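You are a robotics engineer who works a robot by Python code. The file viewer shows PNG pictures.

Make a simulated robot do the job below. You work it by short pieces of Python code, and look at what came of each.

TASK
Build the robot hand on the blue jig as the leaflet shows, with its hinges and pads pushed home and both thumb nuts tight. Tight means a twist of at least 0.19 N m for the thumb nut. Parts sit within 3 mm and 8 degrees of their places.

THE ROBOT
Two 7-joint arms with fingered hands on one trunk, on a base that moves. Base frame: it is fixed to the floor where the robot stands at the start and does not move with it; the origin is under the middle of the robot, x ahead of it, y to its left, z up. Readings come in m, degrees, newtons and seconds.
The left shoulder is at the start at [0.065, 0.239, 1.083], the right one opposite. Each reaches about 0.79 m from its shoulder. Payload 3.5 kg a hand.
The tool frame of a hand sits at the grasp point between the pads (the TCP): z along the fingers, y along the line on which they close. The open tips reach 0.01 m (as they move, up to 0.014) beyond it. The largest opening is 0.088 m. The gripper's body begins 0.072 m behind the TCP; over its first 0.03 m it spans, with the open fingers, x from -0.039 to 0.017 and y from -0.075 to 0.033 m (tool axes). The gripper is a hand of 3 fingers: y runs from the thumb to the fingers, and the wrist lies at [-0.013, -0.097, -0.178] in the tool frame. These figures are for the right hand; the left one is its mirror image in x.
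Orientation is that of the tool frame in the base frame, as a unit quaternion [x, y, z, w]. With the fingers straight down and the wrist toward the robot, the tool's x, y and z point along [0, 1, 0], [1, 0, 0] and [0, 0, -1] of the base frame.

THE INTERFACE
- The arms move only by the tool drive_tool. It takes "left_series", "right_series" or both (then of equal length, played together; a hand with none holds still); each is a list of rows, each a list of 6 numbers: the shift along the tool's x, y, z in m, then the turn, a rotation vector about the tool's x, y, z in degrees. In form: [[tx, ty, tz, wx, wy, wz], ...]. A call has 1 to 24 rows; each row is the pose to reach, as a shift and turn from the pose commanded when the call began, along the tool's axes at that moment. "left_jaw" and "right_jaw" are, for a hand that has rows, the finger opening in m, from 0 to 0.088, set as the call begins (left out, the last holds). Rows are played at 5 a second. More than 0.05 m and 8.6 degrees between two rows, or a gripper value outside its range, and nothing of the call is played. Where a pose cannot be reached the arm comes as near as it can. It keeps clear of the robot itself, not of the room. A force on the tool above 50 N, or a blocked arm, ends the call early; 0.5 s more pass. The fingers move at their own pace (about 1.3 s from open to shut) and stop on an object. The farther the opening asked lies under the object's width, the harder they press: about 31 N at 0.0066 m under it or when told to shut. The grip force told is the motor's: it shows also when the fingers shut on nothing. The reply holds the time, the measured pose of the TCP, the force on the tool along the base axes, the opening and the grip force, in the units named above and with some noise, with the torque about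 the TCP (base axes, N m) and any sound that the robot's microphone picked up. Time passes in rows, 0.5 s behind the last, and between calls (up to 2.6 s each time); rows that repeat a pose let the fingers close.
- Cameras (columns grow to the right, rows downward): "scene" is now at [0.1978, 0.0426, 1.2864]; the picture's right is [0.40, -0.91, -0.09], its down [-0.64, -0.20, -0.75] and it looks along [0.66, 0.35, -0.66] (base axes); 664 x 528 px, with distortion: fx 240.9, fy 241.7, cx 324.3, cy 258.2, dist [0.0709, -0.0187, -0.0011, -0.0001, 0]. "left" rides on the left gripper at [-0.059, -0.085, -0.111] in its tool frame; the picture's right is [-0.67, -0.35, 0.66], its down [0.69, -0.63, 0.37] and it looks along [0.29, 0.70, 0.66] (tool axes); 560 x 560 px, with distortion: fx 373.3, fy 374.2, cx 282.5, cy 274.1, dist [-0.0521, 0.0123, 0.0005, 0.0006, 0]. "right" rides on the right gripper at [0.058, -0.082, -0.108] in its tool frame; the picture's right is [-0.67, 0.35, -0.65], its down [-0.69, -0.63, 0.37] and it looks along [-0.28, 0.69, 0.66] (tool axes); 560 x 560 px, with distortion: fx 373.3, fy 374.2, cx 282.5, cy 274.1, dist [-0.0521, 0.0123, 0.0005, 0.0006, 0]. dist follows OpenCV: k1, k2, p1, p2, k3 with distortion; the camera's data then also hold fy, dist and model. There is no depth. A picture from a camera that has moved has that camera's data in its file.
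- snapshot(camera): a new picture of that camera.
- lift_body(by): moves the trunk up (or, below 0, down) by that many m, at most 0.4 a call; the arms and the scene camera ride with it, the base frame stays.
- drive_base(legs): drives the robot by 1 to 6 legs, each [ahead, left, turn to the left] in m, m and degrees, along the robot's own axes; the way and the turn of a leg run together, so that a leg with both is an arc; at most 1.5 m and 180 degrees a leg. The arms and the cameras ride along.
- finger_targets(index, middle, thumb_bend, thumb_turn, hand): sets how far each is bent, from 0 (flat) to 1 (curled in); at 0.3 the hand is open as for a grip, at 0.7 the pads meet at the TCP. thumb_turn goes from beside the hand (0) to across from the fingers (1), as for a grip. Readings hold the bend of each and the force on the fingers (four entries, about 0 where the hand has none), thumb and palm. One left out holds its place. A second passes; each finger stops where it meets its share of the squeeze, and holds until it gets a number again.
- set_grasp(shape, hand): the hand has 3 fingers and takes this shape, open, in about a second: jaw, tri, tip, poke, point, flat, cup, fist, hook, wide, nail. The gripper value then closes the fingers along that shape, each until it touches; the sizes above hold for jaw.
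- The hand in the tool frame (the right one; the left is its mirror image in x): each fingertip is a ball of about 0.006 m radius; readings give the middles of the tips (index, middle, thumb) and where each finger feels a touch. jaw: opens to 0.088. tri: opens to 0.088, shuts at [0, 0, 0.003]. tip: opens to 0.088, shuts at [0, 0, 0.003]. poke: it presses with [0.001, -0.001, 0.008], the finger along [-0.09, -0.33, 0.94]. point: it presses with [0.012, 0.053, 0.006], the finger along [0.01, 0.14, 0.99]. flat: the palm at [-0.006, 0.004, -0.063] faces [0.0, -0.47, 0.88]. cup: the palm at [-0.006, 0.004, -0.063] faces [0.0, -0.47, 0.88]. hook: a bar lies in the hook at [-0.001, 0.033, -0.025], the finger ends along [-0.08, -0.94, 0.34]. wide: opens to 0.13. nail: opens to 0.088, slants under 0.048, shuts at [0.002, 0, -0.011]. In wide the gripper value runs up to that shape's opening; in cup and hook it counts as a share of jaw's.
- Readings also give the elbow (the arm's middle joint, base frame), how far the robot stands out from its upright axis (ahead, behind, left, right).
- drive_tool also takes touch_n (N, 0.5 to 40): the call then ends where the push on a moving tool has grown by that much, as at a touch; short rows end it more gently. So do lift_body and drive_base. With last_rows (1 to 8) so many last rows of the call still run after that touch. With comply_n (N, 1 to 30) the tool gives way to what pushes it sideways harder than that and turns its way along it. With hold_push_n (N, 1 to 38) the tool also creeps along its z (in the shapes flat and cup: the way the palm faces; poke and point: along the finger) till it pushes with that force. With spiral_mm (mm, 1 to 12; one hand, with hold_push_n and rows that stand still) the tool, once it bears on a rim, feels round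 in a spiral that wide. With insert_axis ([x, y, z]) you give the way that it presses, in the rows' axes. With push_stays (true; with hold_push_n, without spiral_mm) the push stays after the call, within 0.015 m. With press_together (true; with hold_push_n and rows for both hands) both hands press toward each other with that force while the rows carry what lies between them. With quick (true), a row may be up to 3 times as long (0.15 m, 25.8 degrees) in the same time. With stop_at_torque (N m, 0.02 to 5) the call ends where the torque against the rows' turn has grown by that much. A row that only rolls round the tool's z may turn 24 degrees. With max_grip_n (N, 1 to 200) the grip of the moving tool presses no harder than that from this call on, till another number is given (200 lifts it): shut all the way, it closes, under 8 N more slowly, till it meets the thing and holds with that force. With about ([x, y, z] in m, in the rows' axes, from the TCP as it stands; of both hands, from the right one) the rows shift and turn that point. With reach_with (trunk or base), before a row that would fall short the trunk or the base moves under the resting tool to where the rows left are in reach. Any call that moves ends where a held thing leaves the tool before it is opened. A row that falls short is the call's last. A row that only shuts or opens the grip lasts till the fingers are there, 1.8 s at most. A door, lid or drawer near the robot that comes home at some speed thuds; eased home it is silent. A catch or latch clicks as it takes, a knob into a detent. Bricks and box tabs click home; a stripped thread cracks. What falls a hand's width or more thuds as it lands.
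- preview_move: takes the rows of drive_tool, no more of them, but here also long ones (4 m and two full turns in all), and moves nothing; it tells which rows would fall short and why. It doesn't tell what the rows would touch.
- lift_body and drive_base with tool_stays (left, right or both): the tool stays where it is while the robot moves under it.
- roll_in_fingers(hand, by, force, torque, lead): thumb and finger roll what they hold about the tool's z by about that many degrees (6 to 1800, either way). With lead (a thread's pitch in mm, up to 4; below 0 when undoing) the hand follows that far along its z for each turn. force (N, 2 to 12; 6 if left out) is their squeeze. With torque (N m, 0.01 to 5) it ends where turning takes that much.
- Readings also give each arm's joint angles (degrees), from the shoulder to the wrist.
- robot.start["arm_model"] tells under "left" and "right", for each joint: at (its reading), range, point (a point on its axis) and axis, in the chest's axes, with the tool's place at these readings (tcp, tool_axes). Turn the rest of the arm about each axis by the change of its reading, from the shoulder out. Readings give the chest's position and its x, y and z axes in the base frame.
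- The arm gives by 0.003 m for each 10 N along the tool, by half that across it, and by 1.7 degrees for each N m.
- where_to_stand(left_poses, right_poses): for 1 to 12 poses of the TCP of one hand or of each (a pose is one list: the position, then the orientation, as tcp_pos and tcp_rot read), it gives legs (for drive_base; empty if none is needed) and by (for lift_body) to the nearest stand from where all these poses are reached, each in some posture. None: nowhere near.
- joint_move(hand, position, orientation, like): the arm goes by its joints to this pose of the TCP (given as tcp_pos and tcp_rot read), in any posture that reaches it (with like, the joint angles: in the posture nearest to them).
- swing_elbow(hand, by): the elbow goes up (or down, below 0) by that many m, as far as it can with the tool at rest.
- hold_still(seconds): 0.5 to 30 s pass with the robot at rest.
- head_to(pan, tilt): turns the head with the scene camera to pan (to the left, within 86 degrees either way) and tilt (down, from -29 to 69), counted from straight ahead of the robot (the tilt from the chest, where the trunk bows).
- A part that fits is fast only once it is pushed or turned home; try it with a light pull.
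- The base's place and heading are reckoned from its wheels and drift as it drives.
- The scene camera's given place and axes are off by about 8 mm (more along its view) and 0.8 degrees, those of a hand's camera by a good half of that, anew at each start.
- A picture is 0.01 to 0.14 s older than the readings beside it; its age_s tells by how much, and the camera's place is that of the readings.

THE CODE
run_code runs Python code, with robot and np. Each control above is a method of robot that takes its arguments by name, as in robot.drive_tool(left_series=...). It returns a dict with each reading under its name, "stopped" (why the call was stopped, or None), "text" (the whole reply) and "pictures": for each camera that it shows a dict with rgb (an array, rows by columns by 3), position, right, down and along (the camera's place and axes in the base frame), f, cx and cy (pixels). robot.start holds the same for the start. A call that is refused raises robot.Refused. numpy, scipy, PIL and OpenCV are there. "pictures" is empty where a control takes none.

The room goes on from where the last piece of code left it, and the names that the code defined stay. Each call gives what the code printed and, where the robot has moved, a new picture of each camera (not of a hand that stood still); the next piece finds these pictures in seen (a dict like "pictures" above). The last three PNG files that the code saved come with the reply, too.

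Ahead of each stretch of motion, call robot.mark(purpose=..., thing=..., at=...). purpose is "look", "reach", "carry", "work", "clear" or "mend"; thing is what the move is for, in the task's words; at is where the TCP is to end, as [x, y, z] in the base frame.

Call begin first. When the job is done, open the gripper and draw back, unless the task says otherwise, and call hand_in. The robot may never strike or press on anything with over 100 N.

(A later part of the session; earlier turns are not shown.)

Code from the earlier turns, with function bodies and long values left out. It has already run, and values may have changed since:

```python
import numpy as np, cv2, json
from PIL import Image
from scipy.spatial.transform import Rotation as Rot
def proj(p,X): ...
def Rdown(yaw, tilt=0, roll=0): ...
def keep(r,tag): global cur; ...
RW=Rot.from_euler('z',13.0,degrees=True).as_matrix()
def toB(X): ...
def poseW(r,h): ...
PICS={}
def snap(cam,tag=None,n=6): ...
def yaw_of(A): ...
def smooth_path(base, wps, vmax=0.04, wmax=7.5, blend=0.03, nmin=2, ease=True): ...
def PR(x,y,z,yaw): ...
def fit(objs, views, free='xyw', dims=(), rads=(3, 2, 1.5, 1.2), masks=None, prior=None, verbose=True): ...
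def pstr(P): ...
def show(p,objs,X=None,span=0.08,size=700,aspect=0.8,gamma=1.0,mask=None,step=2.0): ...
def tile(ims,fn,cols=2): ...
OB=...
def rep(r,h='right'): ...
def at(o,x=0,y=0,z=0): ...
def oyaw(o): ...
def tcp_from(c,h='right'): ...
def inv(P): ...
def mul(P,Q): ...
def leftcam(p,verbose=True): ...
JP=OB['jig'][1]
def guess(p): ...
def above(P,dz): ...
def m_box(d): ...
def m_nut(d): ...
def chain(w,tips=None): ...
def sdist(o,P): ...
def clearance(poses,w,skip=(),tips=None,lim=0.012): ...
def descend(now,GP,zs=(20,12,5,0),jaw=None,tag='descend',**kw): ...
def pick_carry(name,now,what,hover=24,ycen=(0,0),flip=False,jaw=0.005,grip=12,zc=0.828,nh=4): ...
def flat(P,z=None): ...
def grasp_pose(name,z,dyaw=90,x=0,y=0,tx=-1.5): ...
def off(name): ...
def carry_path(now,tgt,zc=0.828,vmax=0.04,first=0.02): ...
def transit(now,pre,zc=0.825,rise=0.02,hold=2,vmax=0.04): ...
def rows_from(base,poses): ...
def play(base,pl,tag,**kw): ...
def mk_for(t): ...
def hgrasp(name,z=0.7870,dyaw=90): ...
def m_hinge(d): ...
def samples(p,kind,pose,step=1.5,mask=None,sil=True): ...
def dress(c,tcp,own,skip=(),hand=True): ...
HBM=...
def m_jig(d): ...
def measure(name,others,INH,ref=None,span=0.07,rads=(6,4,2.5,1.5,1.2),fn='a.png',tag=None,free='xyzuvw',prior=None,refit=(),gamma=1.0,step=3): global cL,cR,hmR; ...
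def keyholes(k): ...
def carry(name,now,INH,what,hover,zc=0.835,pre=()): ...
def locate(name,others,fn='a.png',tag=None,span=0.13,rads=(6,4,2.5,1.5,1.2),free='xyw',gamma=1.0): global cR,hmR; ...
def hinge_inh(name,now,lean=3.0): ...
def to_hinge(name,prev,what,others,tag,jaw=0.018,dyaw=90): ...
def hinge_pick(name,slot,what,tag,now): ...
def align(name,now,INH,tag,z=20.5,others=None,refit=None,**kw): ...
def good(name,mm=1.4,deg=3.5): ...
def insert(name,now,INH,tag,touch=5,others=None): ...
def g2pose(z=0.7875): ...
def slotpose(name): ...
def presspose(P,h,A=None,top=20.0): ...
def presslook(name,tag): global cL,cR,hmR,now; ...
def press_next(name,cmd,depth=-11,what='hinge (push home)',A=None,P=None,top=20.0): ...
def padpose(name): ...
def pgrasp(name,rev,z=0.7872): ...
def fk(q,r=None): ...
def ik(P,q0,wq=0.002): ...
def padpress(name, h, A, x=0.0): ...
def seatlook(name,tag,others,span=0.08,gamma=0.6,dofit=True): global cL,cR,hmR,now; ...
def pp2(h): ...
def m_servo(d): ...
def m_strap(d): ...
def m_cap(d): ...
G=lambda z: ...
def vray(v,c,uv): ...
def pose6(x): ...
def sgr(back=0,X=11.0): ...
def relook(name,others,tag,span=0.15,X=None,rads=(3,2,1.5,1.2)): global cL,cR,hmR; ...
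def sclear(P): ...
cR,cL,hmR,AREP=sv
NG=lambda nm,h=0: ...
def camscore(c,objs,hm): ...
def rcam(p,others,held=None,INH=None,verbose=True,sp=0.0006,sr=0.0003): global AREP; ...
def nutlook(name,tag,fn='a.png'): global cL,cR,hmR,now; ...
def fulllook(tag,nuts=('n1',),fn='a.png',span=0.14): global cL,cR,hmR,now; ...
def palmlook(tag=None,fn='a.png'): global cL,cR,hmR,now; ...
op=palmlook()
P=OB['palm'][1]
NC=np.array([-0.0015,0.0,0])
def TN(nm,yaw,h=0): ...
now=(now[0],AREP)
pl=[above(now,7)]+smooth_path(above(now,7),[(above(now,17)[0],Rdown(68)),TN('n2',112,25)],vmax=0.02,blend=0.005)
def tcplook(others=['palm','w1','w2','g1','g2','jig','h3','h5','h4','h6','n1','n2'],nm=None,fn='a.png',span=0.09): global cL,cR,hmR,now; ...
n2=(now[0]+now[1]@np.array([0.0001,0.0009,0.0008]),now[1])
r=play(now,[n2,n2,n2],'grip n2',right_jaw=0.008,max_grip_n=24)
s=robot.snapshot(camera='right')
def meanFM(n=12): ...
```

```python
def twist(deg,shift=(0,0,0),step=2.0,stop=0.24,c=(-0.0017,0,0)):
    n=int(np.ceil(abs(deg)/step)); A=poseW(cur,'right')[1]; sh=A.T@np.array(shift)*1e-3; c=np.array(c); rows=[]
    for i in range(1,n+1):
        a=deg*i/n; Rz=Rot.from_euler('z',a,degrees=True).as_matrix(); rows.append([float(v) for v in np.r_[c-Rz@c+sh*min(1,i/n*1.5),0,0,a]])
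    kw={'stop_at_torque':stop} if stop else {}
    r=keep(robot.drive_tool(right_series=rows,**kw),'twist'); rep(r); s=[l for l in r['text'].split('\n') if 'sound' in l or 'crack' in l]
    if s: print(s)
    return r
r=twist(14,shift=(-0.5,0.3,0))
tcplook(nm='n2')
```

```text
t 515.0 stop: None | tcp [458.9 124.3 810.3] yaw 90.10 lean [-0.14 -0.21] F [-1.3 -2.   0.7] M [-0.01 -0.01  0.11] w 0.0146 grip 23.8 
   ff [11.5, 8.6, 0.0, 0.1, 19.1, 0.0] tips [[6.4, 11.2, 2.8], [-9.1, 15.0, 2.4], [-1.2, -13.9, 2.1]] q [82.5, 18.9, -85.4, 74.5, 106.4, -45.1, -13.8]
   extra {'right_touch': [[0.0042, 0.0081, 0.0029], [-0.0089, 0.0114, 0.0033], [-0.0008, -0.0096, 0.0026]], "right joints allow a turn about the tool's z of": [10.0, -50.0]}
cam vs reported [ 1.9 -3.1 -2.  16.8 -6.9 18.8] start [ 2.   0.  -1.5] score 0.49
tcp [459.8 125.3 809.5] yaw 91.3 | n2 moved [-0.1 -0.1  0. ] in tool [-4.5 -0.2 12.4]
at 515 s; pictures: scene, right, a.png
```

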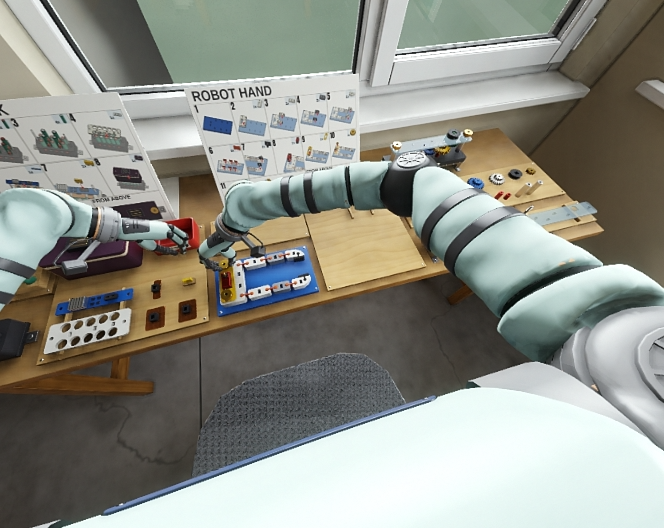

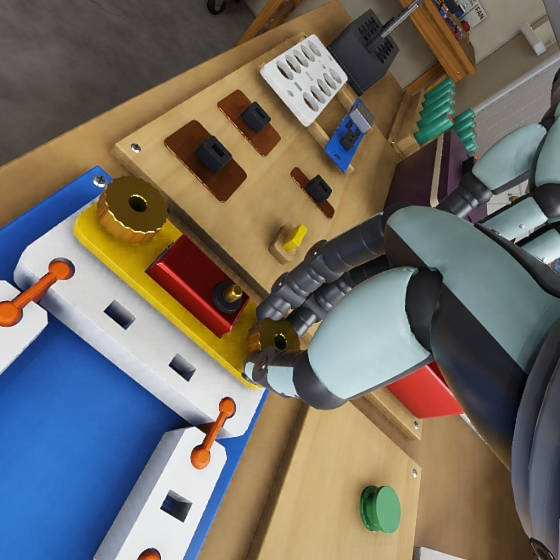

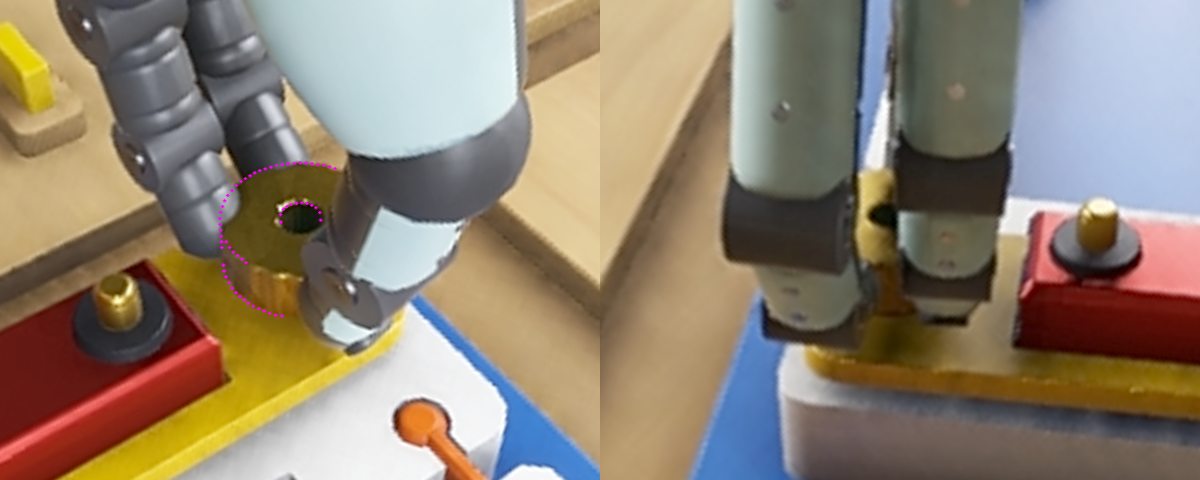

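```python
r=twist(12,shift=(0,0,0),stop=0.15)
tcplook(nm='n2')
```

```text
t 517.1 stop: None | tcp [459.4 129.7 811.6] yaw 77.92 lean [-0.31  0.19] F [-4.4  7.9  1.4] M [0.   0.02 0.03] w 0.0094 grip 19.4 
   ff [0.0, 5.8, 0.1, 0.0, 0.1, 0.1] tips [[6.3, 4.4, 0.1], [-8.5, 8.3, 1.5], [10.3, 3.7, -3.7]] q [86.5, 20.1, -91.7, 79.8, 91.3, -36.9, 11.1]
   extra {'right_touch': [None, [-0.0077, 0.005, 0.0019], None], "right joints allow a turn about the tool's z of": [0.0, -60.0]}
cam vs reported [  1.5   5.5   0.3 -40.8  -0.5   5.2] start [ 2.   0.  -1.5] score 0.35
tcp [460.2 132.1 808.3] yaw 78.3 | n2 moved [ 0.6 -1.2  0. ] in tool [-6.4 -6.2 11.5]
at 517 s; pictures: scene, right, a.png
```

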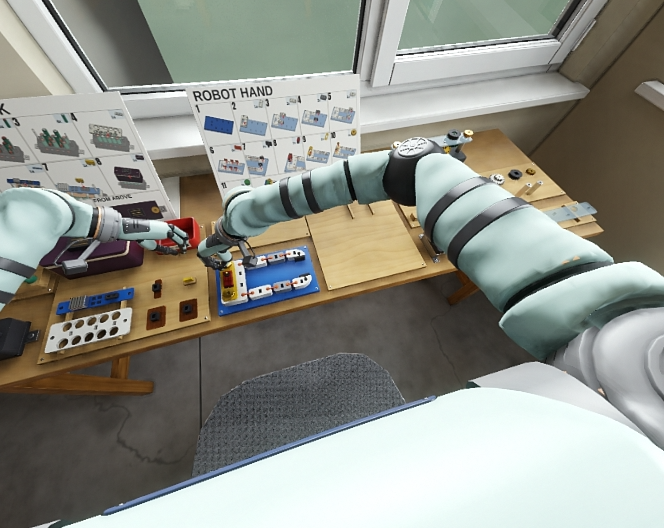

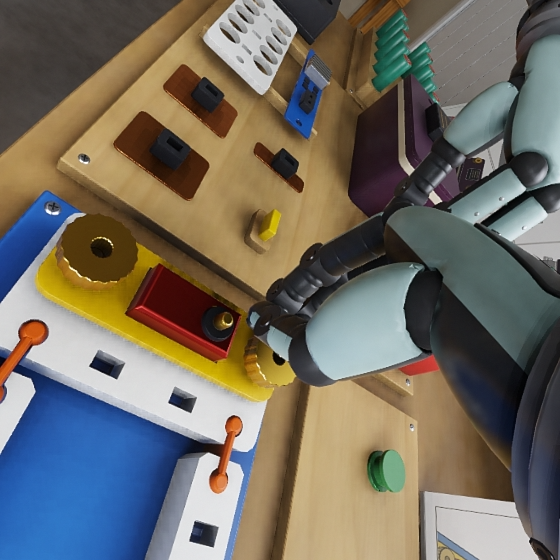

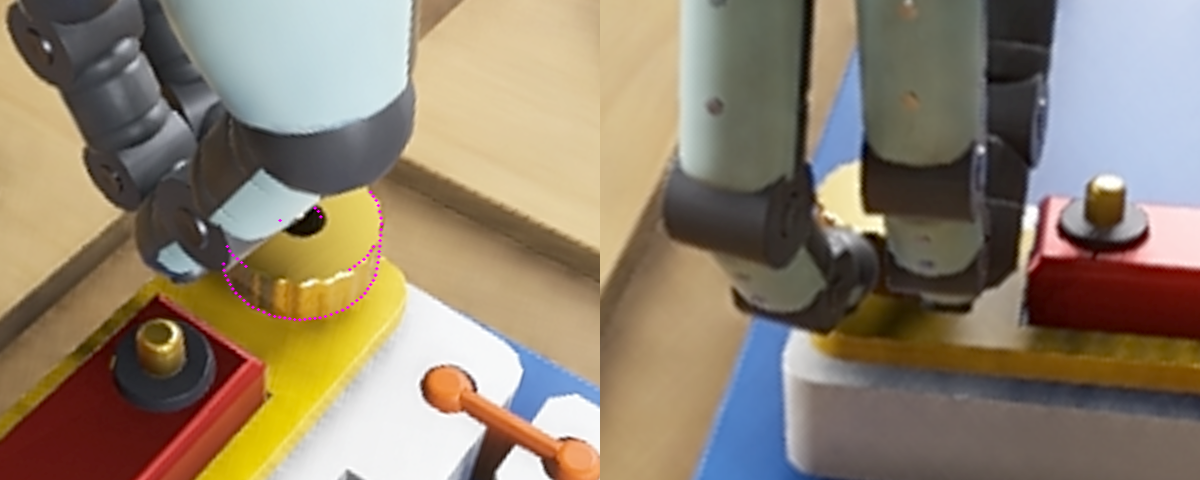

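```python
robot.mark(purpose='mend',thing='second thumb nut (thumb slid off)',at=list(toB(now[0]+[0,0,0.02])))
r=keep(robot.finger_targets(index=0.55,middle=0.55,hand='right'),'fingers off'); rep(r); print(r['right_bend'])
op=palmlook()
```

```text
t 518.2 stop: None | tcp [460.4 123.8 811.5] yaw 77.92 lean [-0.22  0.05] F [ 0.1 -0.   1.1] M [ 0.05 -0.02  0.02] w 0.0001 grip 0.0 
   ff [0.0, 0.1, 0.0, 0.1, 0.2, 0.0] tips [[5.3, 22.6, 3.2], [-8.7, 23.2, 1.4], [3.3, 11.9, -6.3]] q [86.5, 20.4, -91.9, 80.0, 91.0, -37.0, 11.4]
   extra {'left_mean force': [-0.14, 0.16, 0.17], 'right_mean force': [-3.67, 2.37, 0.04]}
[0.55, 0.55, 0.79, 1.0]
cam vs reported [ 1.2  0.4 -1.6  1.5 -0.8  2. ] start [ 1.   1.  -1.5] score 0.61
left cam shift [ 0.21  0.79  0.1  -0.86  1.86 -0.95] n 103 med 0.08
tcp [463.22 126.43 808.74] yaw 167.95 lean(x,y) [-0.08  0.  ]
palm [425.45  98.08 771.6 ] yaw -89.45 lean(x,y) [-0.22 -0.41] sd [0.03 0.02 0.03 0.04 0.04 0.02] [(557, 0.16), (405, 0.22)]
palm corners dz [np.float64(0.27), np.float64(-0.16), np.float64(0.66), np.float64(0.24)] [0.06 0.   0.12] yaw -0.29 lean(x,y) [ 0.41 -0.22]
at 518 s; pictures: scene, right, a.png
```

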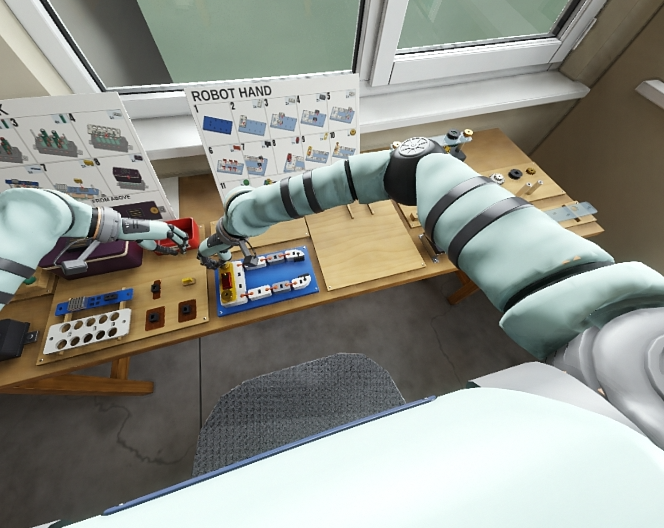

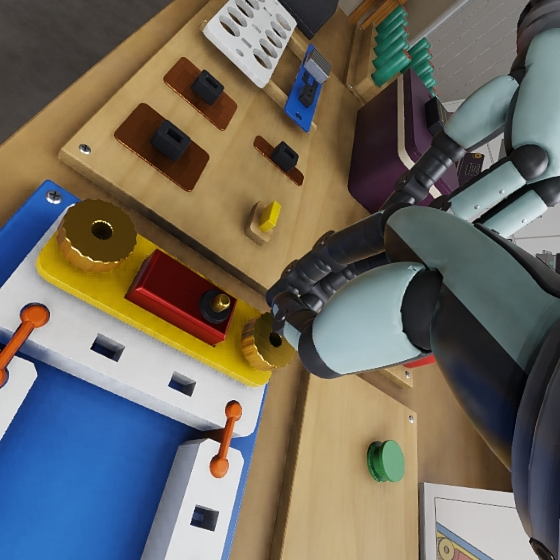

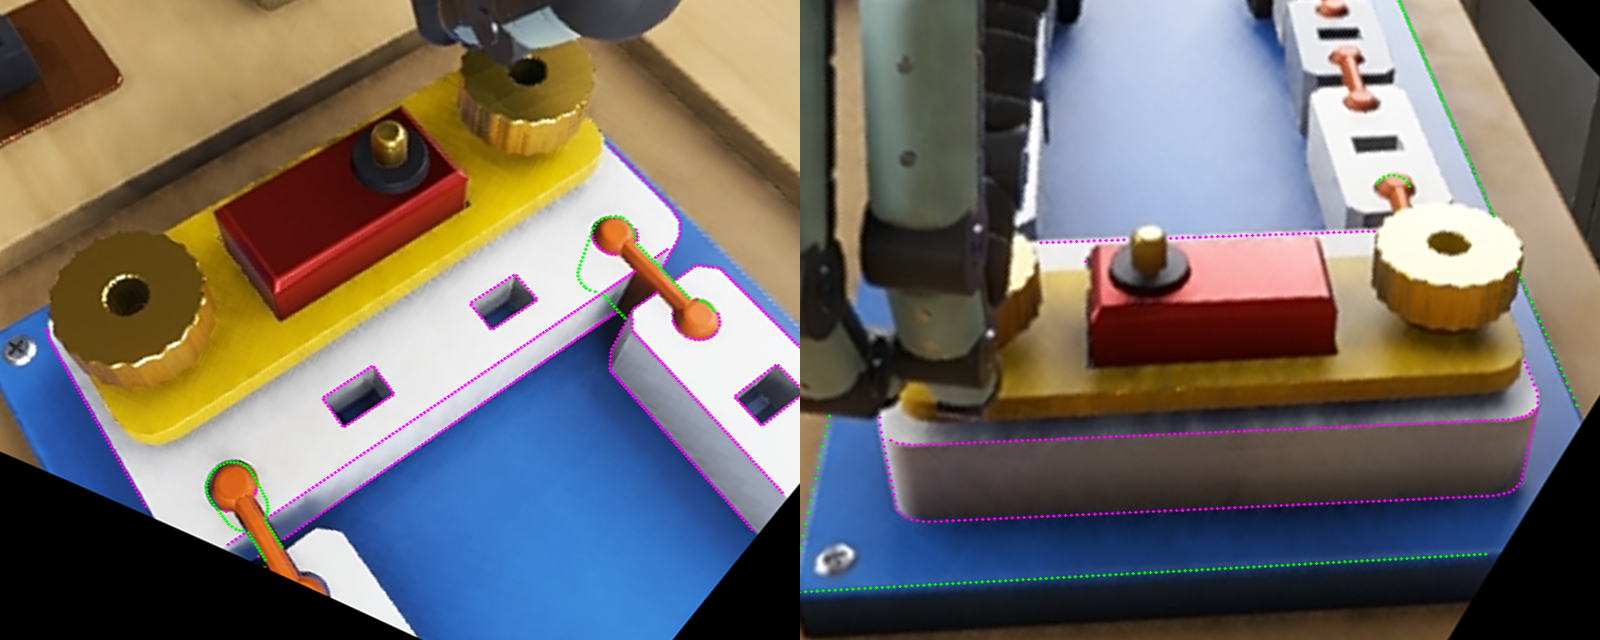

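```python
def polar(c,ctr,zt,r0=8,r1=15,n=720,m=71):
    th=np.radians(np.arange(n)*360/n); rr=np.linspace(r0,r1,m)*1e-3
    X=np.stack([ctr[0]+rr[:,None]*np.cos(th),ctr[1]+rr[:,None]*np.sin(th),np.full((m,n),zt)],-1).reshape(-1,3)
    uv=proj(c,X).astype(np.float32); return cv2.remap(c['rgb'],uv[:,0].reshape(m,n),uv[:,1].reshape(m,n),cv2.INTER_CUBIC)
def nutcam(p,nm,right=True):
    if right: c,hm=rcam(p,['palm','w1','w2','g1','g2','jig','h3','h5','h4','h6','n1','n2'],verbose=False)
    else: c=leftcam(p,False)
    o=['nut',OB[nm][1]]; fit([o],[c],'xy',masks=[HBM if right else None],rads=(3,2,1.5),verbose=False); return c,o
sv=(cR,cL,hmR,AREP)
PICS['R140']=snap('right',None,16); PICS['L140']=snap('left',None,16)
ims=[]
for k in['R133','R134','R135','R136','R140']:
    c,o=nutcam(PICS[k],'n2'); im=polar(c,o[1][0],o[1][0][2]+0.0139); im=cv2.resize(im,None,fx=2,fy=2); im=(255*(im/255.)**0.7).astype(np.uint8)
    for a in range(0,360,20): cv2.line(im,(a*4,0),(a*4,12),(255,0,255),1); cv2.line(im,(a*4,128),(a*4,142),(255,0,255),1)
    cv2.putText(im,k,(5,30),0,0.6,(0,255,0),2); ims.append(im)
Image.fromarray(np.vstack(ims)).save('a.png'); cR,cL,hmR,AREP=sv
```

```text
at 518 s; pictures: a.png
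```

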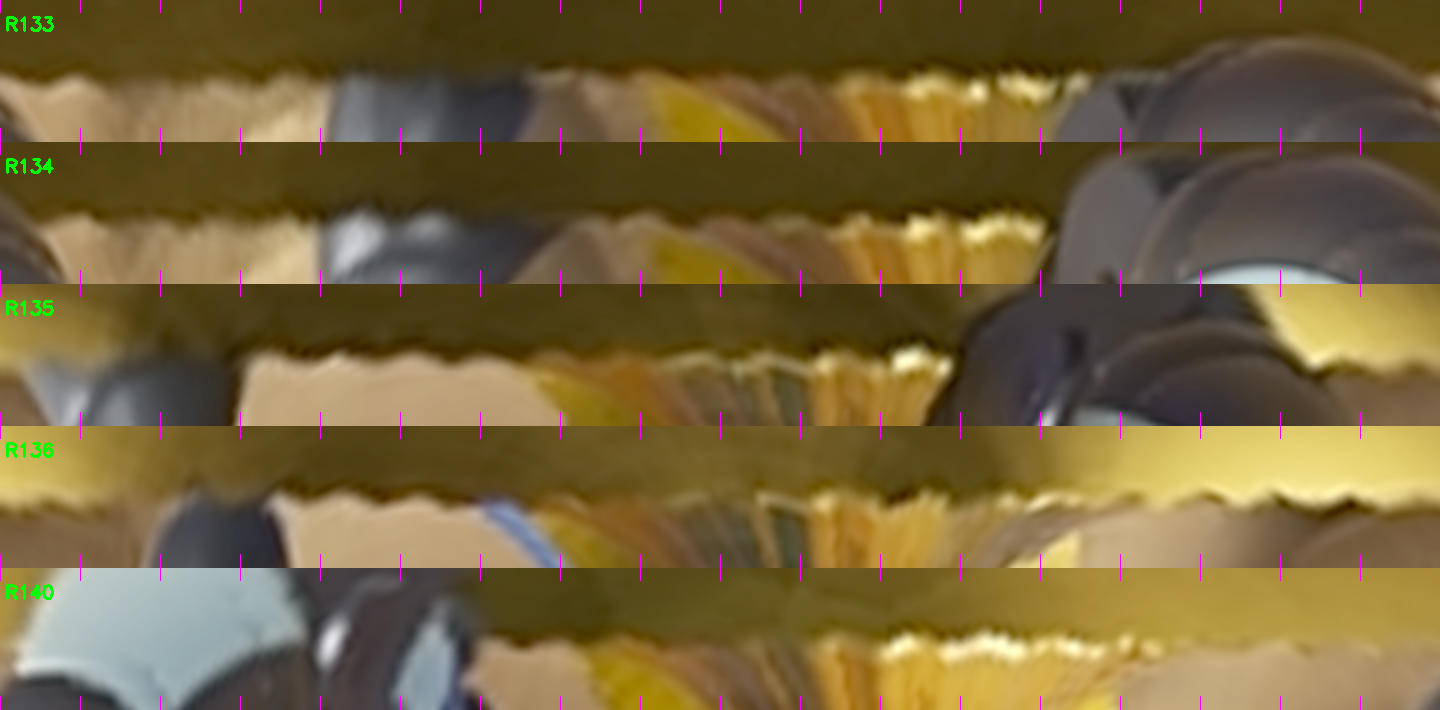

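```python
OB['palm'][1]=PR(op[1][0][0],op[1][0][1],JP[0][2],oyaw(op)); P=OB['palm'][1]
OB['servo'][1]=mul(P,PR(-0.027,0,0,90)); OB['strap'][1]=mul(P,PR(-0.027,0,0.0207,270))
for k,s in(('n1',-40),('n2',40)): OB[k][1]=PR(*at(OB['palm'],-27,s,25.6),0)
now=(now[0],AREP)
robot.mark(purpose='reach',thing='second thumb nut (offset pinch to tighten)',at=list(toB(TN('n2',110)[0])))
tg=TN('n2',112,20); tg=(tg[0]+[0.002,-0.001,0],tg[1])
pl=[above(now,6)]+smooth_path(above(now,6),[(above(now,15)[0],Rdown(85)),tg],vmax=0.02,blend=0.005)
r=play(now,pl,'up')
r=keep(robot.finger_targets(index=0.42,middle=0.54,thumb_bend=0.54,thumb_turn=0.93,hand='right'),'pair'); rep(r); print(r['right_bend'])
tcplook(nm='n2')
```

```text
t 520.1 stop: None | tcp [461.7 120.3 830.8] yaw 112.17 lean [-0.12  0.11] F [ 0.7  0.5 -0.2] M [-0.01 -0.01 -0.04] w 0.0001 grip 0.1 
   ff [0.0, 0.0, 0.0, 0.1, 0.0, 0.0] tips [[5.2, 23.0, 2.8], [-10.2, 23.7, 3.2], [3.3, 11.9, -6.3]] q [81.4, 14.6, -76.2, 63.1, 126.3, -66.7, -41.5]
   extra {"right joints allow a turn about the tool's z of": [30.0, -30.0]}
t 521.1 stop: None | tcp [461.6 120.5 830.7] yaw 112.06 lean [-0.11 -0.01] F [-0.3  0.2 -0.2] M [-0.02  0.03 -0.01] w 0.0463 grip 0.1 
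   ff [0.0, 0.0, 0.0, 0.0, 0.0, 0.0] tips [[4.9, 36.5, 2.8], [-9.7, 24.4, 2.6], [7.6, -24.8, 2.0]] q [81.4, 14.6, -76.3, 63.1, 126.2, -66.6, -41.4]
   extra {'left_mean force': [-0.15, 0.01, 0.01], 'right_mean force': [0.05, -0.13, -0.04]}
[0.42, 0.54, 0.53, 0.95]
cam vs reported [ 0.4  0.1 -0.5 -2.3 -5.8 -1.8] start [ 2.   0.  -1.5] score 0.61
tcp [463.7 123.  830. ] yaw 111.9 | n2 moved [-0.6 -0.6  0. ] in tool [-1.4  1.5 32.9]
at 521 s; pictures: scene, right, a.png
```

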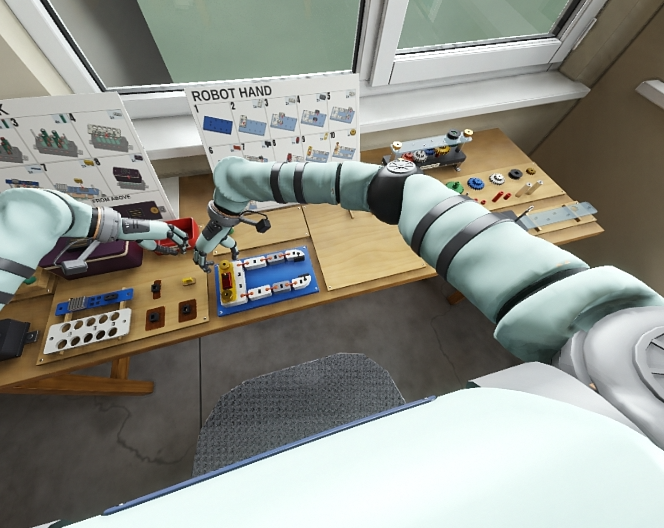

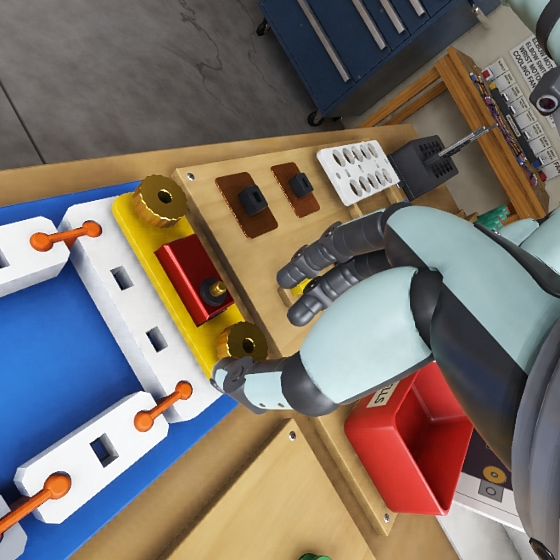

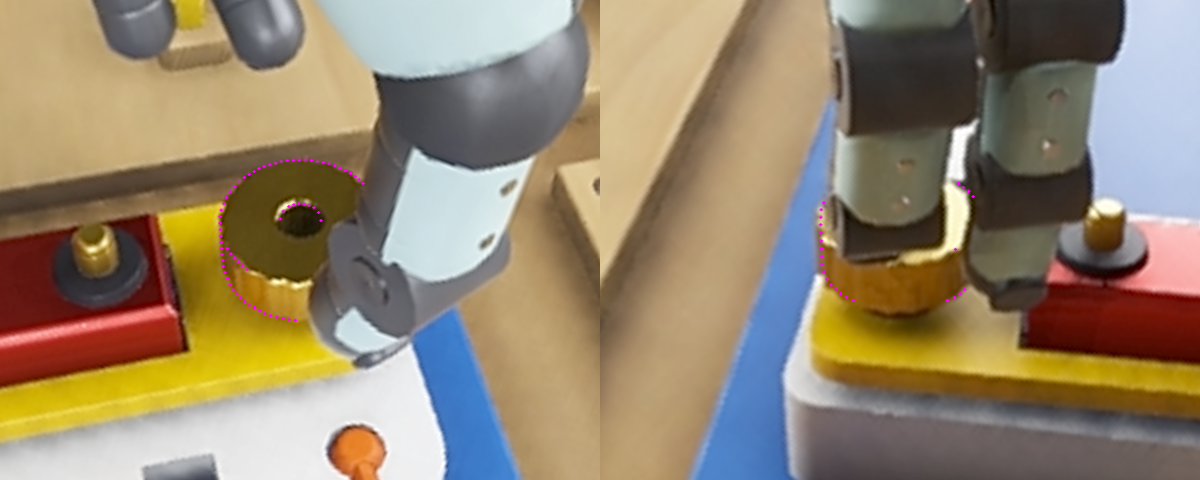

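```python
OB['n2'][1]=(OB['n2'][1][0]+[-0.0004,-0.0004,0],OB['n2'][1][1])
NC=np.array([-0.0023,-0.0004,0])
r=play(now,[TN('n2',112,h) for h in(16,9,3,-0.3)],'down n2',touch_n=8,max_grip_n=24)
tcplook(nm='n2'); print('wanted',pstr(TN('n2',112,-0.3)))
```

```text
t 522.5 stop: None | tcp [462.8 124.  810.4] yaw 112.06 lean [ 0.25 -0.21] F [0.2 0.8 0. ] M [ 0.03 -0.02  0.02] w 0.0464 grip 0.1 
   ff [0.0, 0.1, 0.0, 0.0, 0.0, 0.0] tips [[4.9, 36.5, 2.8], [-9.7, 24.4, 2.6], [7.6, -24.8, 2.0]] q [80.5, 12.8, -78.2, 60.5, 126.0, -64.4, -44.2]
   extra {"right joints allow a turn about the tool's z of": [30.0, -30.0]}
cam vs reported [ 0.2 -0.3  0.9 -3.2 -4.6 -2.7] start [ 1.  -1.   0.5] score 0.57
tcp [463.  125.4 808.9] yaw 111.9 | n2 moved [-0.1 -0.2  0. ] in tool [-1.3 -1.  11.8]
wanted [462.5  124.57 809.28] yaw -158.00 lean(x,y) [0. 0.]
at 523 s; pictures: scene, right, a.png
```

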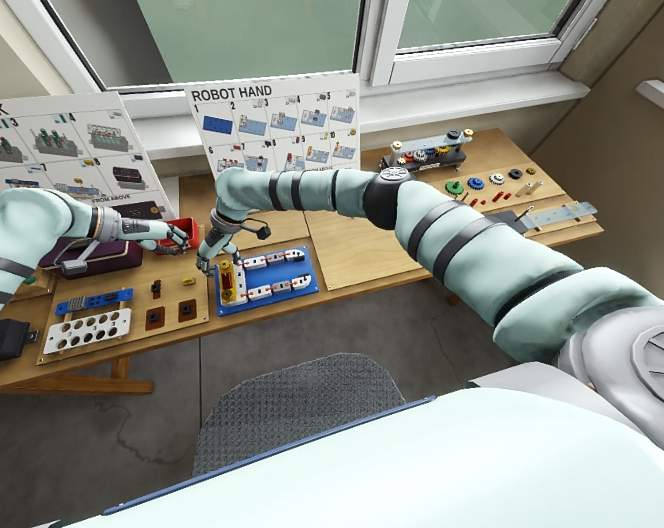

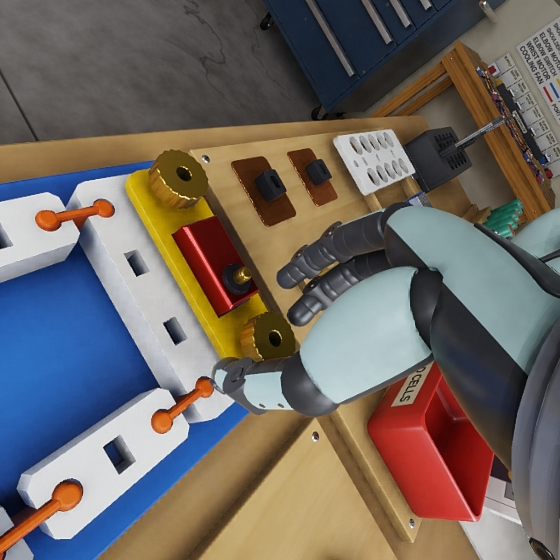

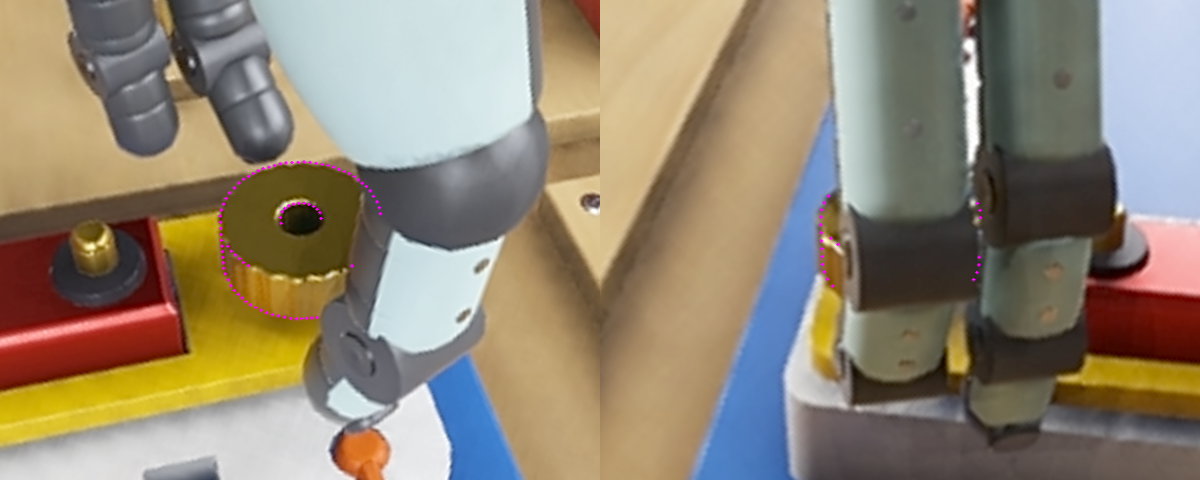

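```python
robot.mark(purpose='work',thing='second thumb nut (tighten)',at=list(toB(now[0])))
PICS['R141']=snap('right',None,8)
r=keep(robot.finger_targets(middle=0.70,thumb_bend=0.70,thumb_turn=0.945,hand='right'),'squeeze'); rep(r); print(r['right_bend'])
tcplook(nm='n2')
```

```text
t 523.8 stop: None | tcp [461.9 123.5 810.5] yaw 112.17 lean [ 0.36 -0.2 ] F [ 1.6 -4.3  1.7] M [0.03 0.   0.1 ] w 0.0319 grip 11.8 
   ff [0.0, 9.8, 0.0, 0.0, 13.6, 0.0] tips [[4.9, 36.5, 2.8], [-9.8, 13.8, 6.1], [5.7, -10.3, 3.8]] q [80.5, 12.9, -78.1, 60.4, 126.0, -64.6, -44.3]
   extra {'left_mean force': [-0.11, 0.09, -0.19], 'right_mean force': [0.68, -1.66, 0.99], 'right_touch': [None, [-0.0081, 0.0111, 0.0052], [0.0048, -0.007, 0.0044]]}
[0.42, 0.6, 0.72, 0.98]
cam vs reported [  3.1   2.6   0.3 -17.1   3.   -1.4] start [ 3.   0.  -1.5] score 0.45
tcp [463.7 124.4 808.1] yaw 112.2 | n2 moved [-0.4  0.5  0. ] in tool [-1.1  1.1 11. ]
at 524 s; pictures: scene, right, a.png
```

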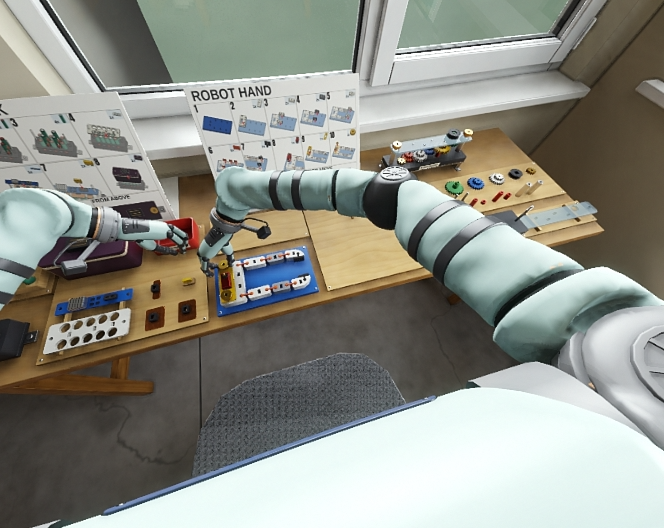

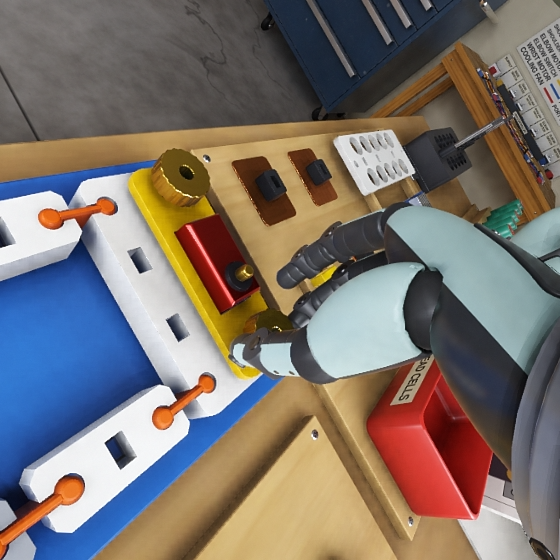

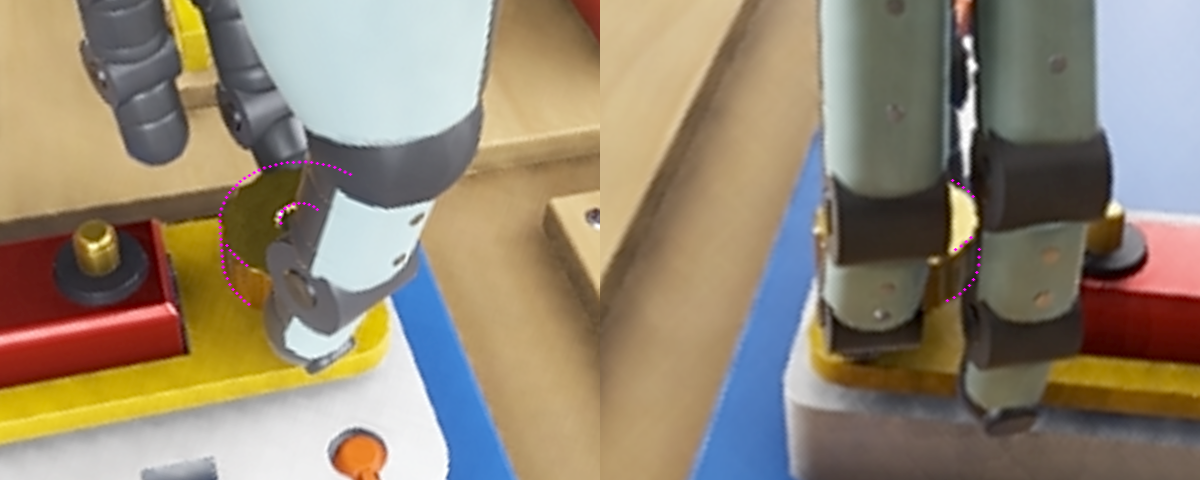

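```python
r=keep(robot.finger_targets(middle=0.55,thumb_bend=0.58,hand='right'),'ease'); rep(r)
r=keep(robot.drive_tool(right_series=[[0.0003,0,-0.0022,0,0,0]],max_grip_n=50),'up'); rep(r)
r=keep(robot.finger_targets(middle=0.70,thumb_bend=0.73,hand='right'),'squeeze'); rep(r); print(r['right_bend'])
tcplook(nm='n2')
```

```text
t 524.8 stop: None | tcp [462.  123.7 810.8] yaw 112.02 lean [ 0.47 -0.19] F [-0.5 -0.4  0.9] M [ 0.02  0.01 -0.04] w 0.0445 grip 0.0 
   ff [0.0, 0.1, 0.0, 0.0, 0.0, 0.0] tips [[4.9, 36.5, 2.8], [-10.2, 22.4, 4.4], [7.6, -22.8, 2.5]] q [80.5, 12.8, -78.2, 60.5, 126.0, -64.4, -44.2]
   extra {'left_mean force': [-0.03, -0.06, 0.06], 'right_mean force': [0.54, -0.76, 0.73]}
t 525.3 stop: None | tcp [459.8 124.  811.6] yaw 112.02 lean [ 0.47 -0.19] F [-0.5  0.   0.2] M [-0.    0.03 -0.01] w 0.0436 grip 0.1 
   ff [0.0, 0.0, 0.0, 0.1, 0.1, 0.0] tips [[4.9, 36.5, 2.8], [-10.2, 22.4, 4.4], [5.9, -21.5, 2.8]] q [80.7, 13.2, -78.2, 61.1, 125.9, -64.4, -43.8]
   extra {"right joints allow a turn about the tool's z of": [30.0, -30.0]}
t 526.5 stop: None | tcp [462.7 120.6 814.9] yaw 112.16 lean [ 0.58 -0.07] F [ 1.9 -7.3  5.3] M [ 0.07 -0.02  0.09] w 0.0281 grip 17.6 
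   ff [0.0, 13.9, 0.1, 0.0, 21.8, 0.0] tips [[4.9, 36.5, 2.8], [-10.4, 16.3, 7.5], [5.2, -6.4, 3.8]] q [80.7, 13.4, -78.0, 61.2, 126.1, -64.7, -44.0]
   extra {'left_mean force': [0.1, 0.04, -0.05], 'right_mean force': [1.65, -2.63, 2.21], 'right_touch': [None, [-0.0088, 0.0146, 0.0071], [0.0037, -0.003, 0.0037]]}
[0.42, 0.56, 0.74, 0.99]
cam vs reported [  0.8   4.8   0.4 -40.3 -10.5  -2.9] start [ 3.  -1.  -1.5] score 0.39
tcp [463.4 122.8 811.1] yaw 112.1 | n2 moved [-0.8  1.4  0. ] in tool [-1.9  3.7 13.9]
at 527 s; pictures: scene, right, a.png
```

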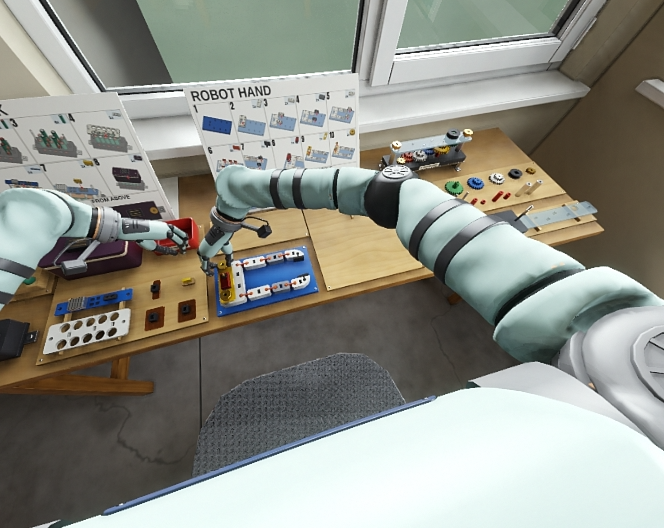

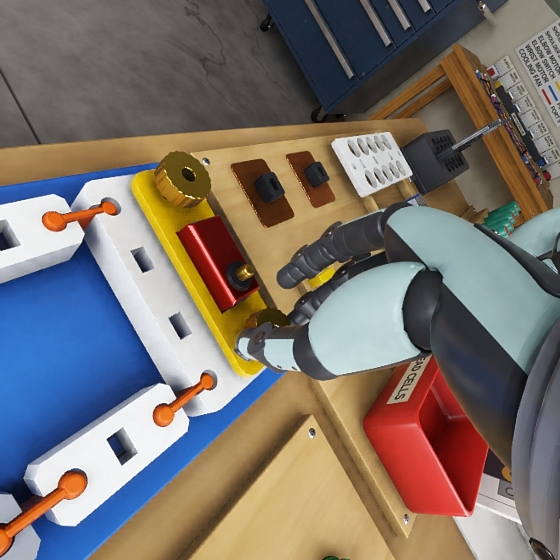

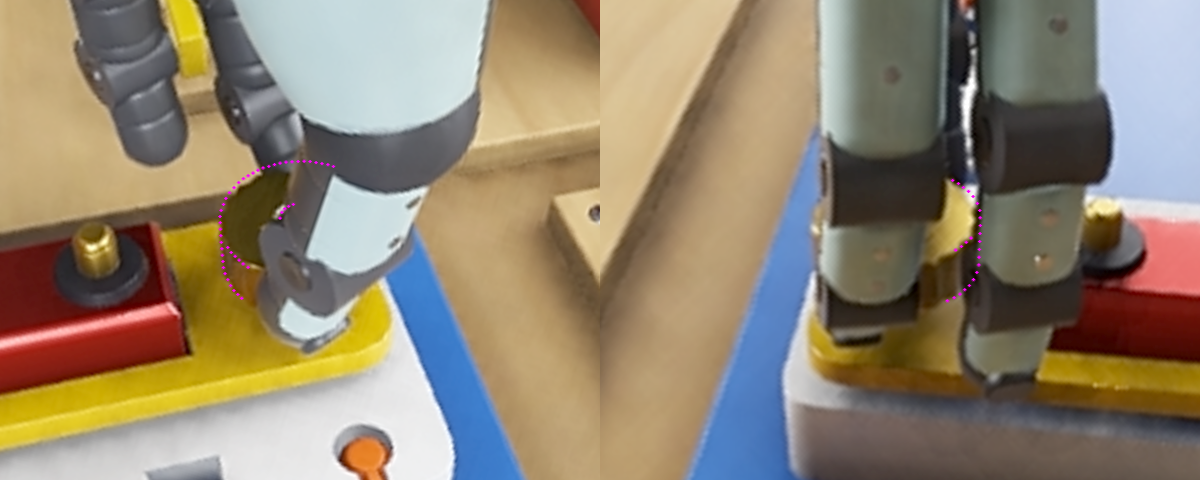

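```python
robot.mark(purpose="mend", thing="thumb nut", at=list(toB(np.array([0.4634,0.1228,0.8111]))))
r=robot.finger_targets(middle=0.55, thumb_bend=0.58, hand='right')
keep(r,'142'); rep(r)
print(r['text'][:2500])
import inspect
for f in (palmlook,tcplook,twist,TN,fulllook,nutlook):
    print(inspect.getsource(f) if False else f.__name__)
```

```text
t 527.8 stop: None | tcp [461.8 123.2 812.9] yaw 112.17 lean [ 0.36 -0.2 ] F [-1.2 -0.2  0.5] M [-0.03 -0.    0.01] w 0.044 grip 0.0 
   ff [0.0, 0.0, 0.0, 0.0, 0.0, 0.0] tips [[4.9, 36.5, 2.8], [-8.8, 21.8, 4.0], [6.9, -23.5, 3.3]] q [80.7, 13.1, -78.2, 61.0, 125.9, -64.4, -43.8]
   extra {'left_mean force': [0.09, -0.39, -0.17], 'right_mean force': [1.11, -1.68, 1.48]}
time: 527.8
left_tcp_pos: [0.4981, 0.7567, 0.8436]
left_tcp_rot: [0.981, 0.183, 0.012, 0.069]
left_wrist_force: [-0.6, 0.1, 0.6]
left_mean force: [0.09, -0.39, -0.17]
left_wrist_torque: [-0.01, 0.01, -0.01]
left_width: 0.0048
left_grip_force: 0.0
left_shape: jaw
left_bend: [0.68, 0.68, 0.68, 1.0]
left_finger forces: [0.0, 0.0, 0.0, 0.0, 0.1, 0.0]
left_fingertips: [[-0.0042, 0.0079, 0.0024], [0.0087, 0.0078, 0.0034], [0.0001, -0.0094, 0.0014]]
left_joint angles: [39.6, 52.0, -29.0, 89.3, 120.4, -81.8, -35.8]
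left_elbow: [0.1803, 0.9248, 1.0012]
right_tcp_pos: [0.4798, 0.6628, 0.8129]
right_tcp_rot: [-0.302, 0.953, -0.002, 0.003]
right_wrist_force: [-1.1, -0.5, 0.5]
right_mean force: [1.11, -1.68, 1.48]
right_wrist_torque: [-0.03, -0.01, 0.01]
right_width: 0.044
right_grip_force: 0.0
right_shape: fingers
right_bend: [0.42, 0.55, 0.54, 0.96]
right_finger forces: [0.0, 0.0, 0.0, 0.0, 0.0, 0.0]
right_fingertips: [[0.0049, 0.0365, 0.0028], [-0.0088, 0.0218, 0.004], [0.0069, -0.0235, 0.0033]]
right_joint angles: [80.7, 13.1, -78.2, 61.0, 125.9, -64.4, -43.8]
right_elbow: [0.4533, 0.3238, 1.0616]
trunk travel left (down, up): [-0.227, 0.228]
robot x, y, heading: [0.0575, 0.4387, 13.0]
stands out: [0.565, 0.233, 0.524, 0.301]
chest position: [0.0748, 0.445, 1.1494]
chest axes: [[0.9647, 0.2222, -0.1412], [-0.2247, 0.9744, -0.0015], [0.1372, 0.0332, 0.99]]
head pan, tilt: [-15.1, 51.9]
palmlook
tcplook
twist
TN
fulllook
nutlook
at 528 s; pictures: scene, right
```

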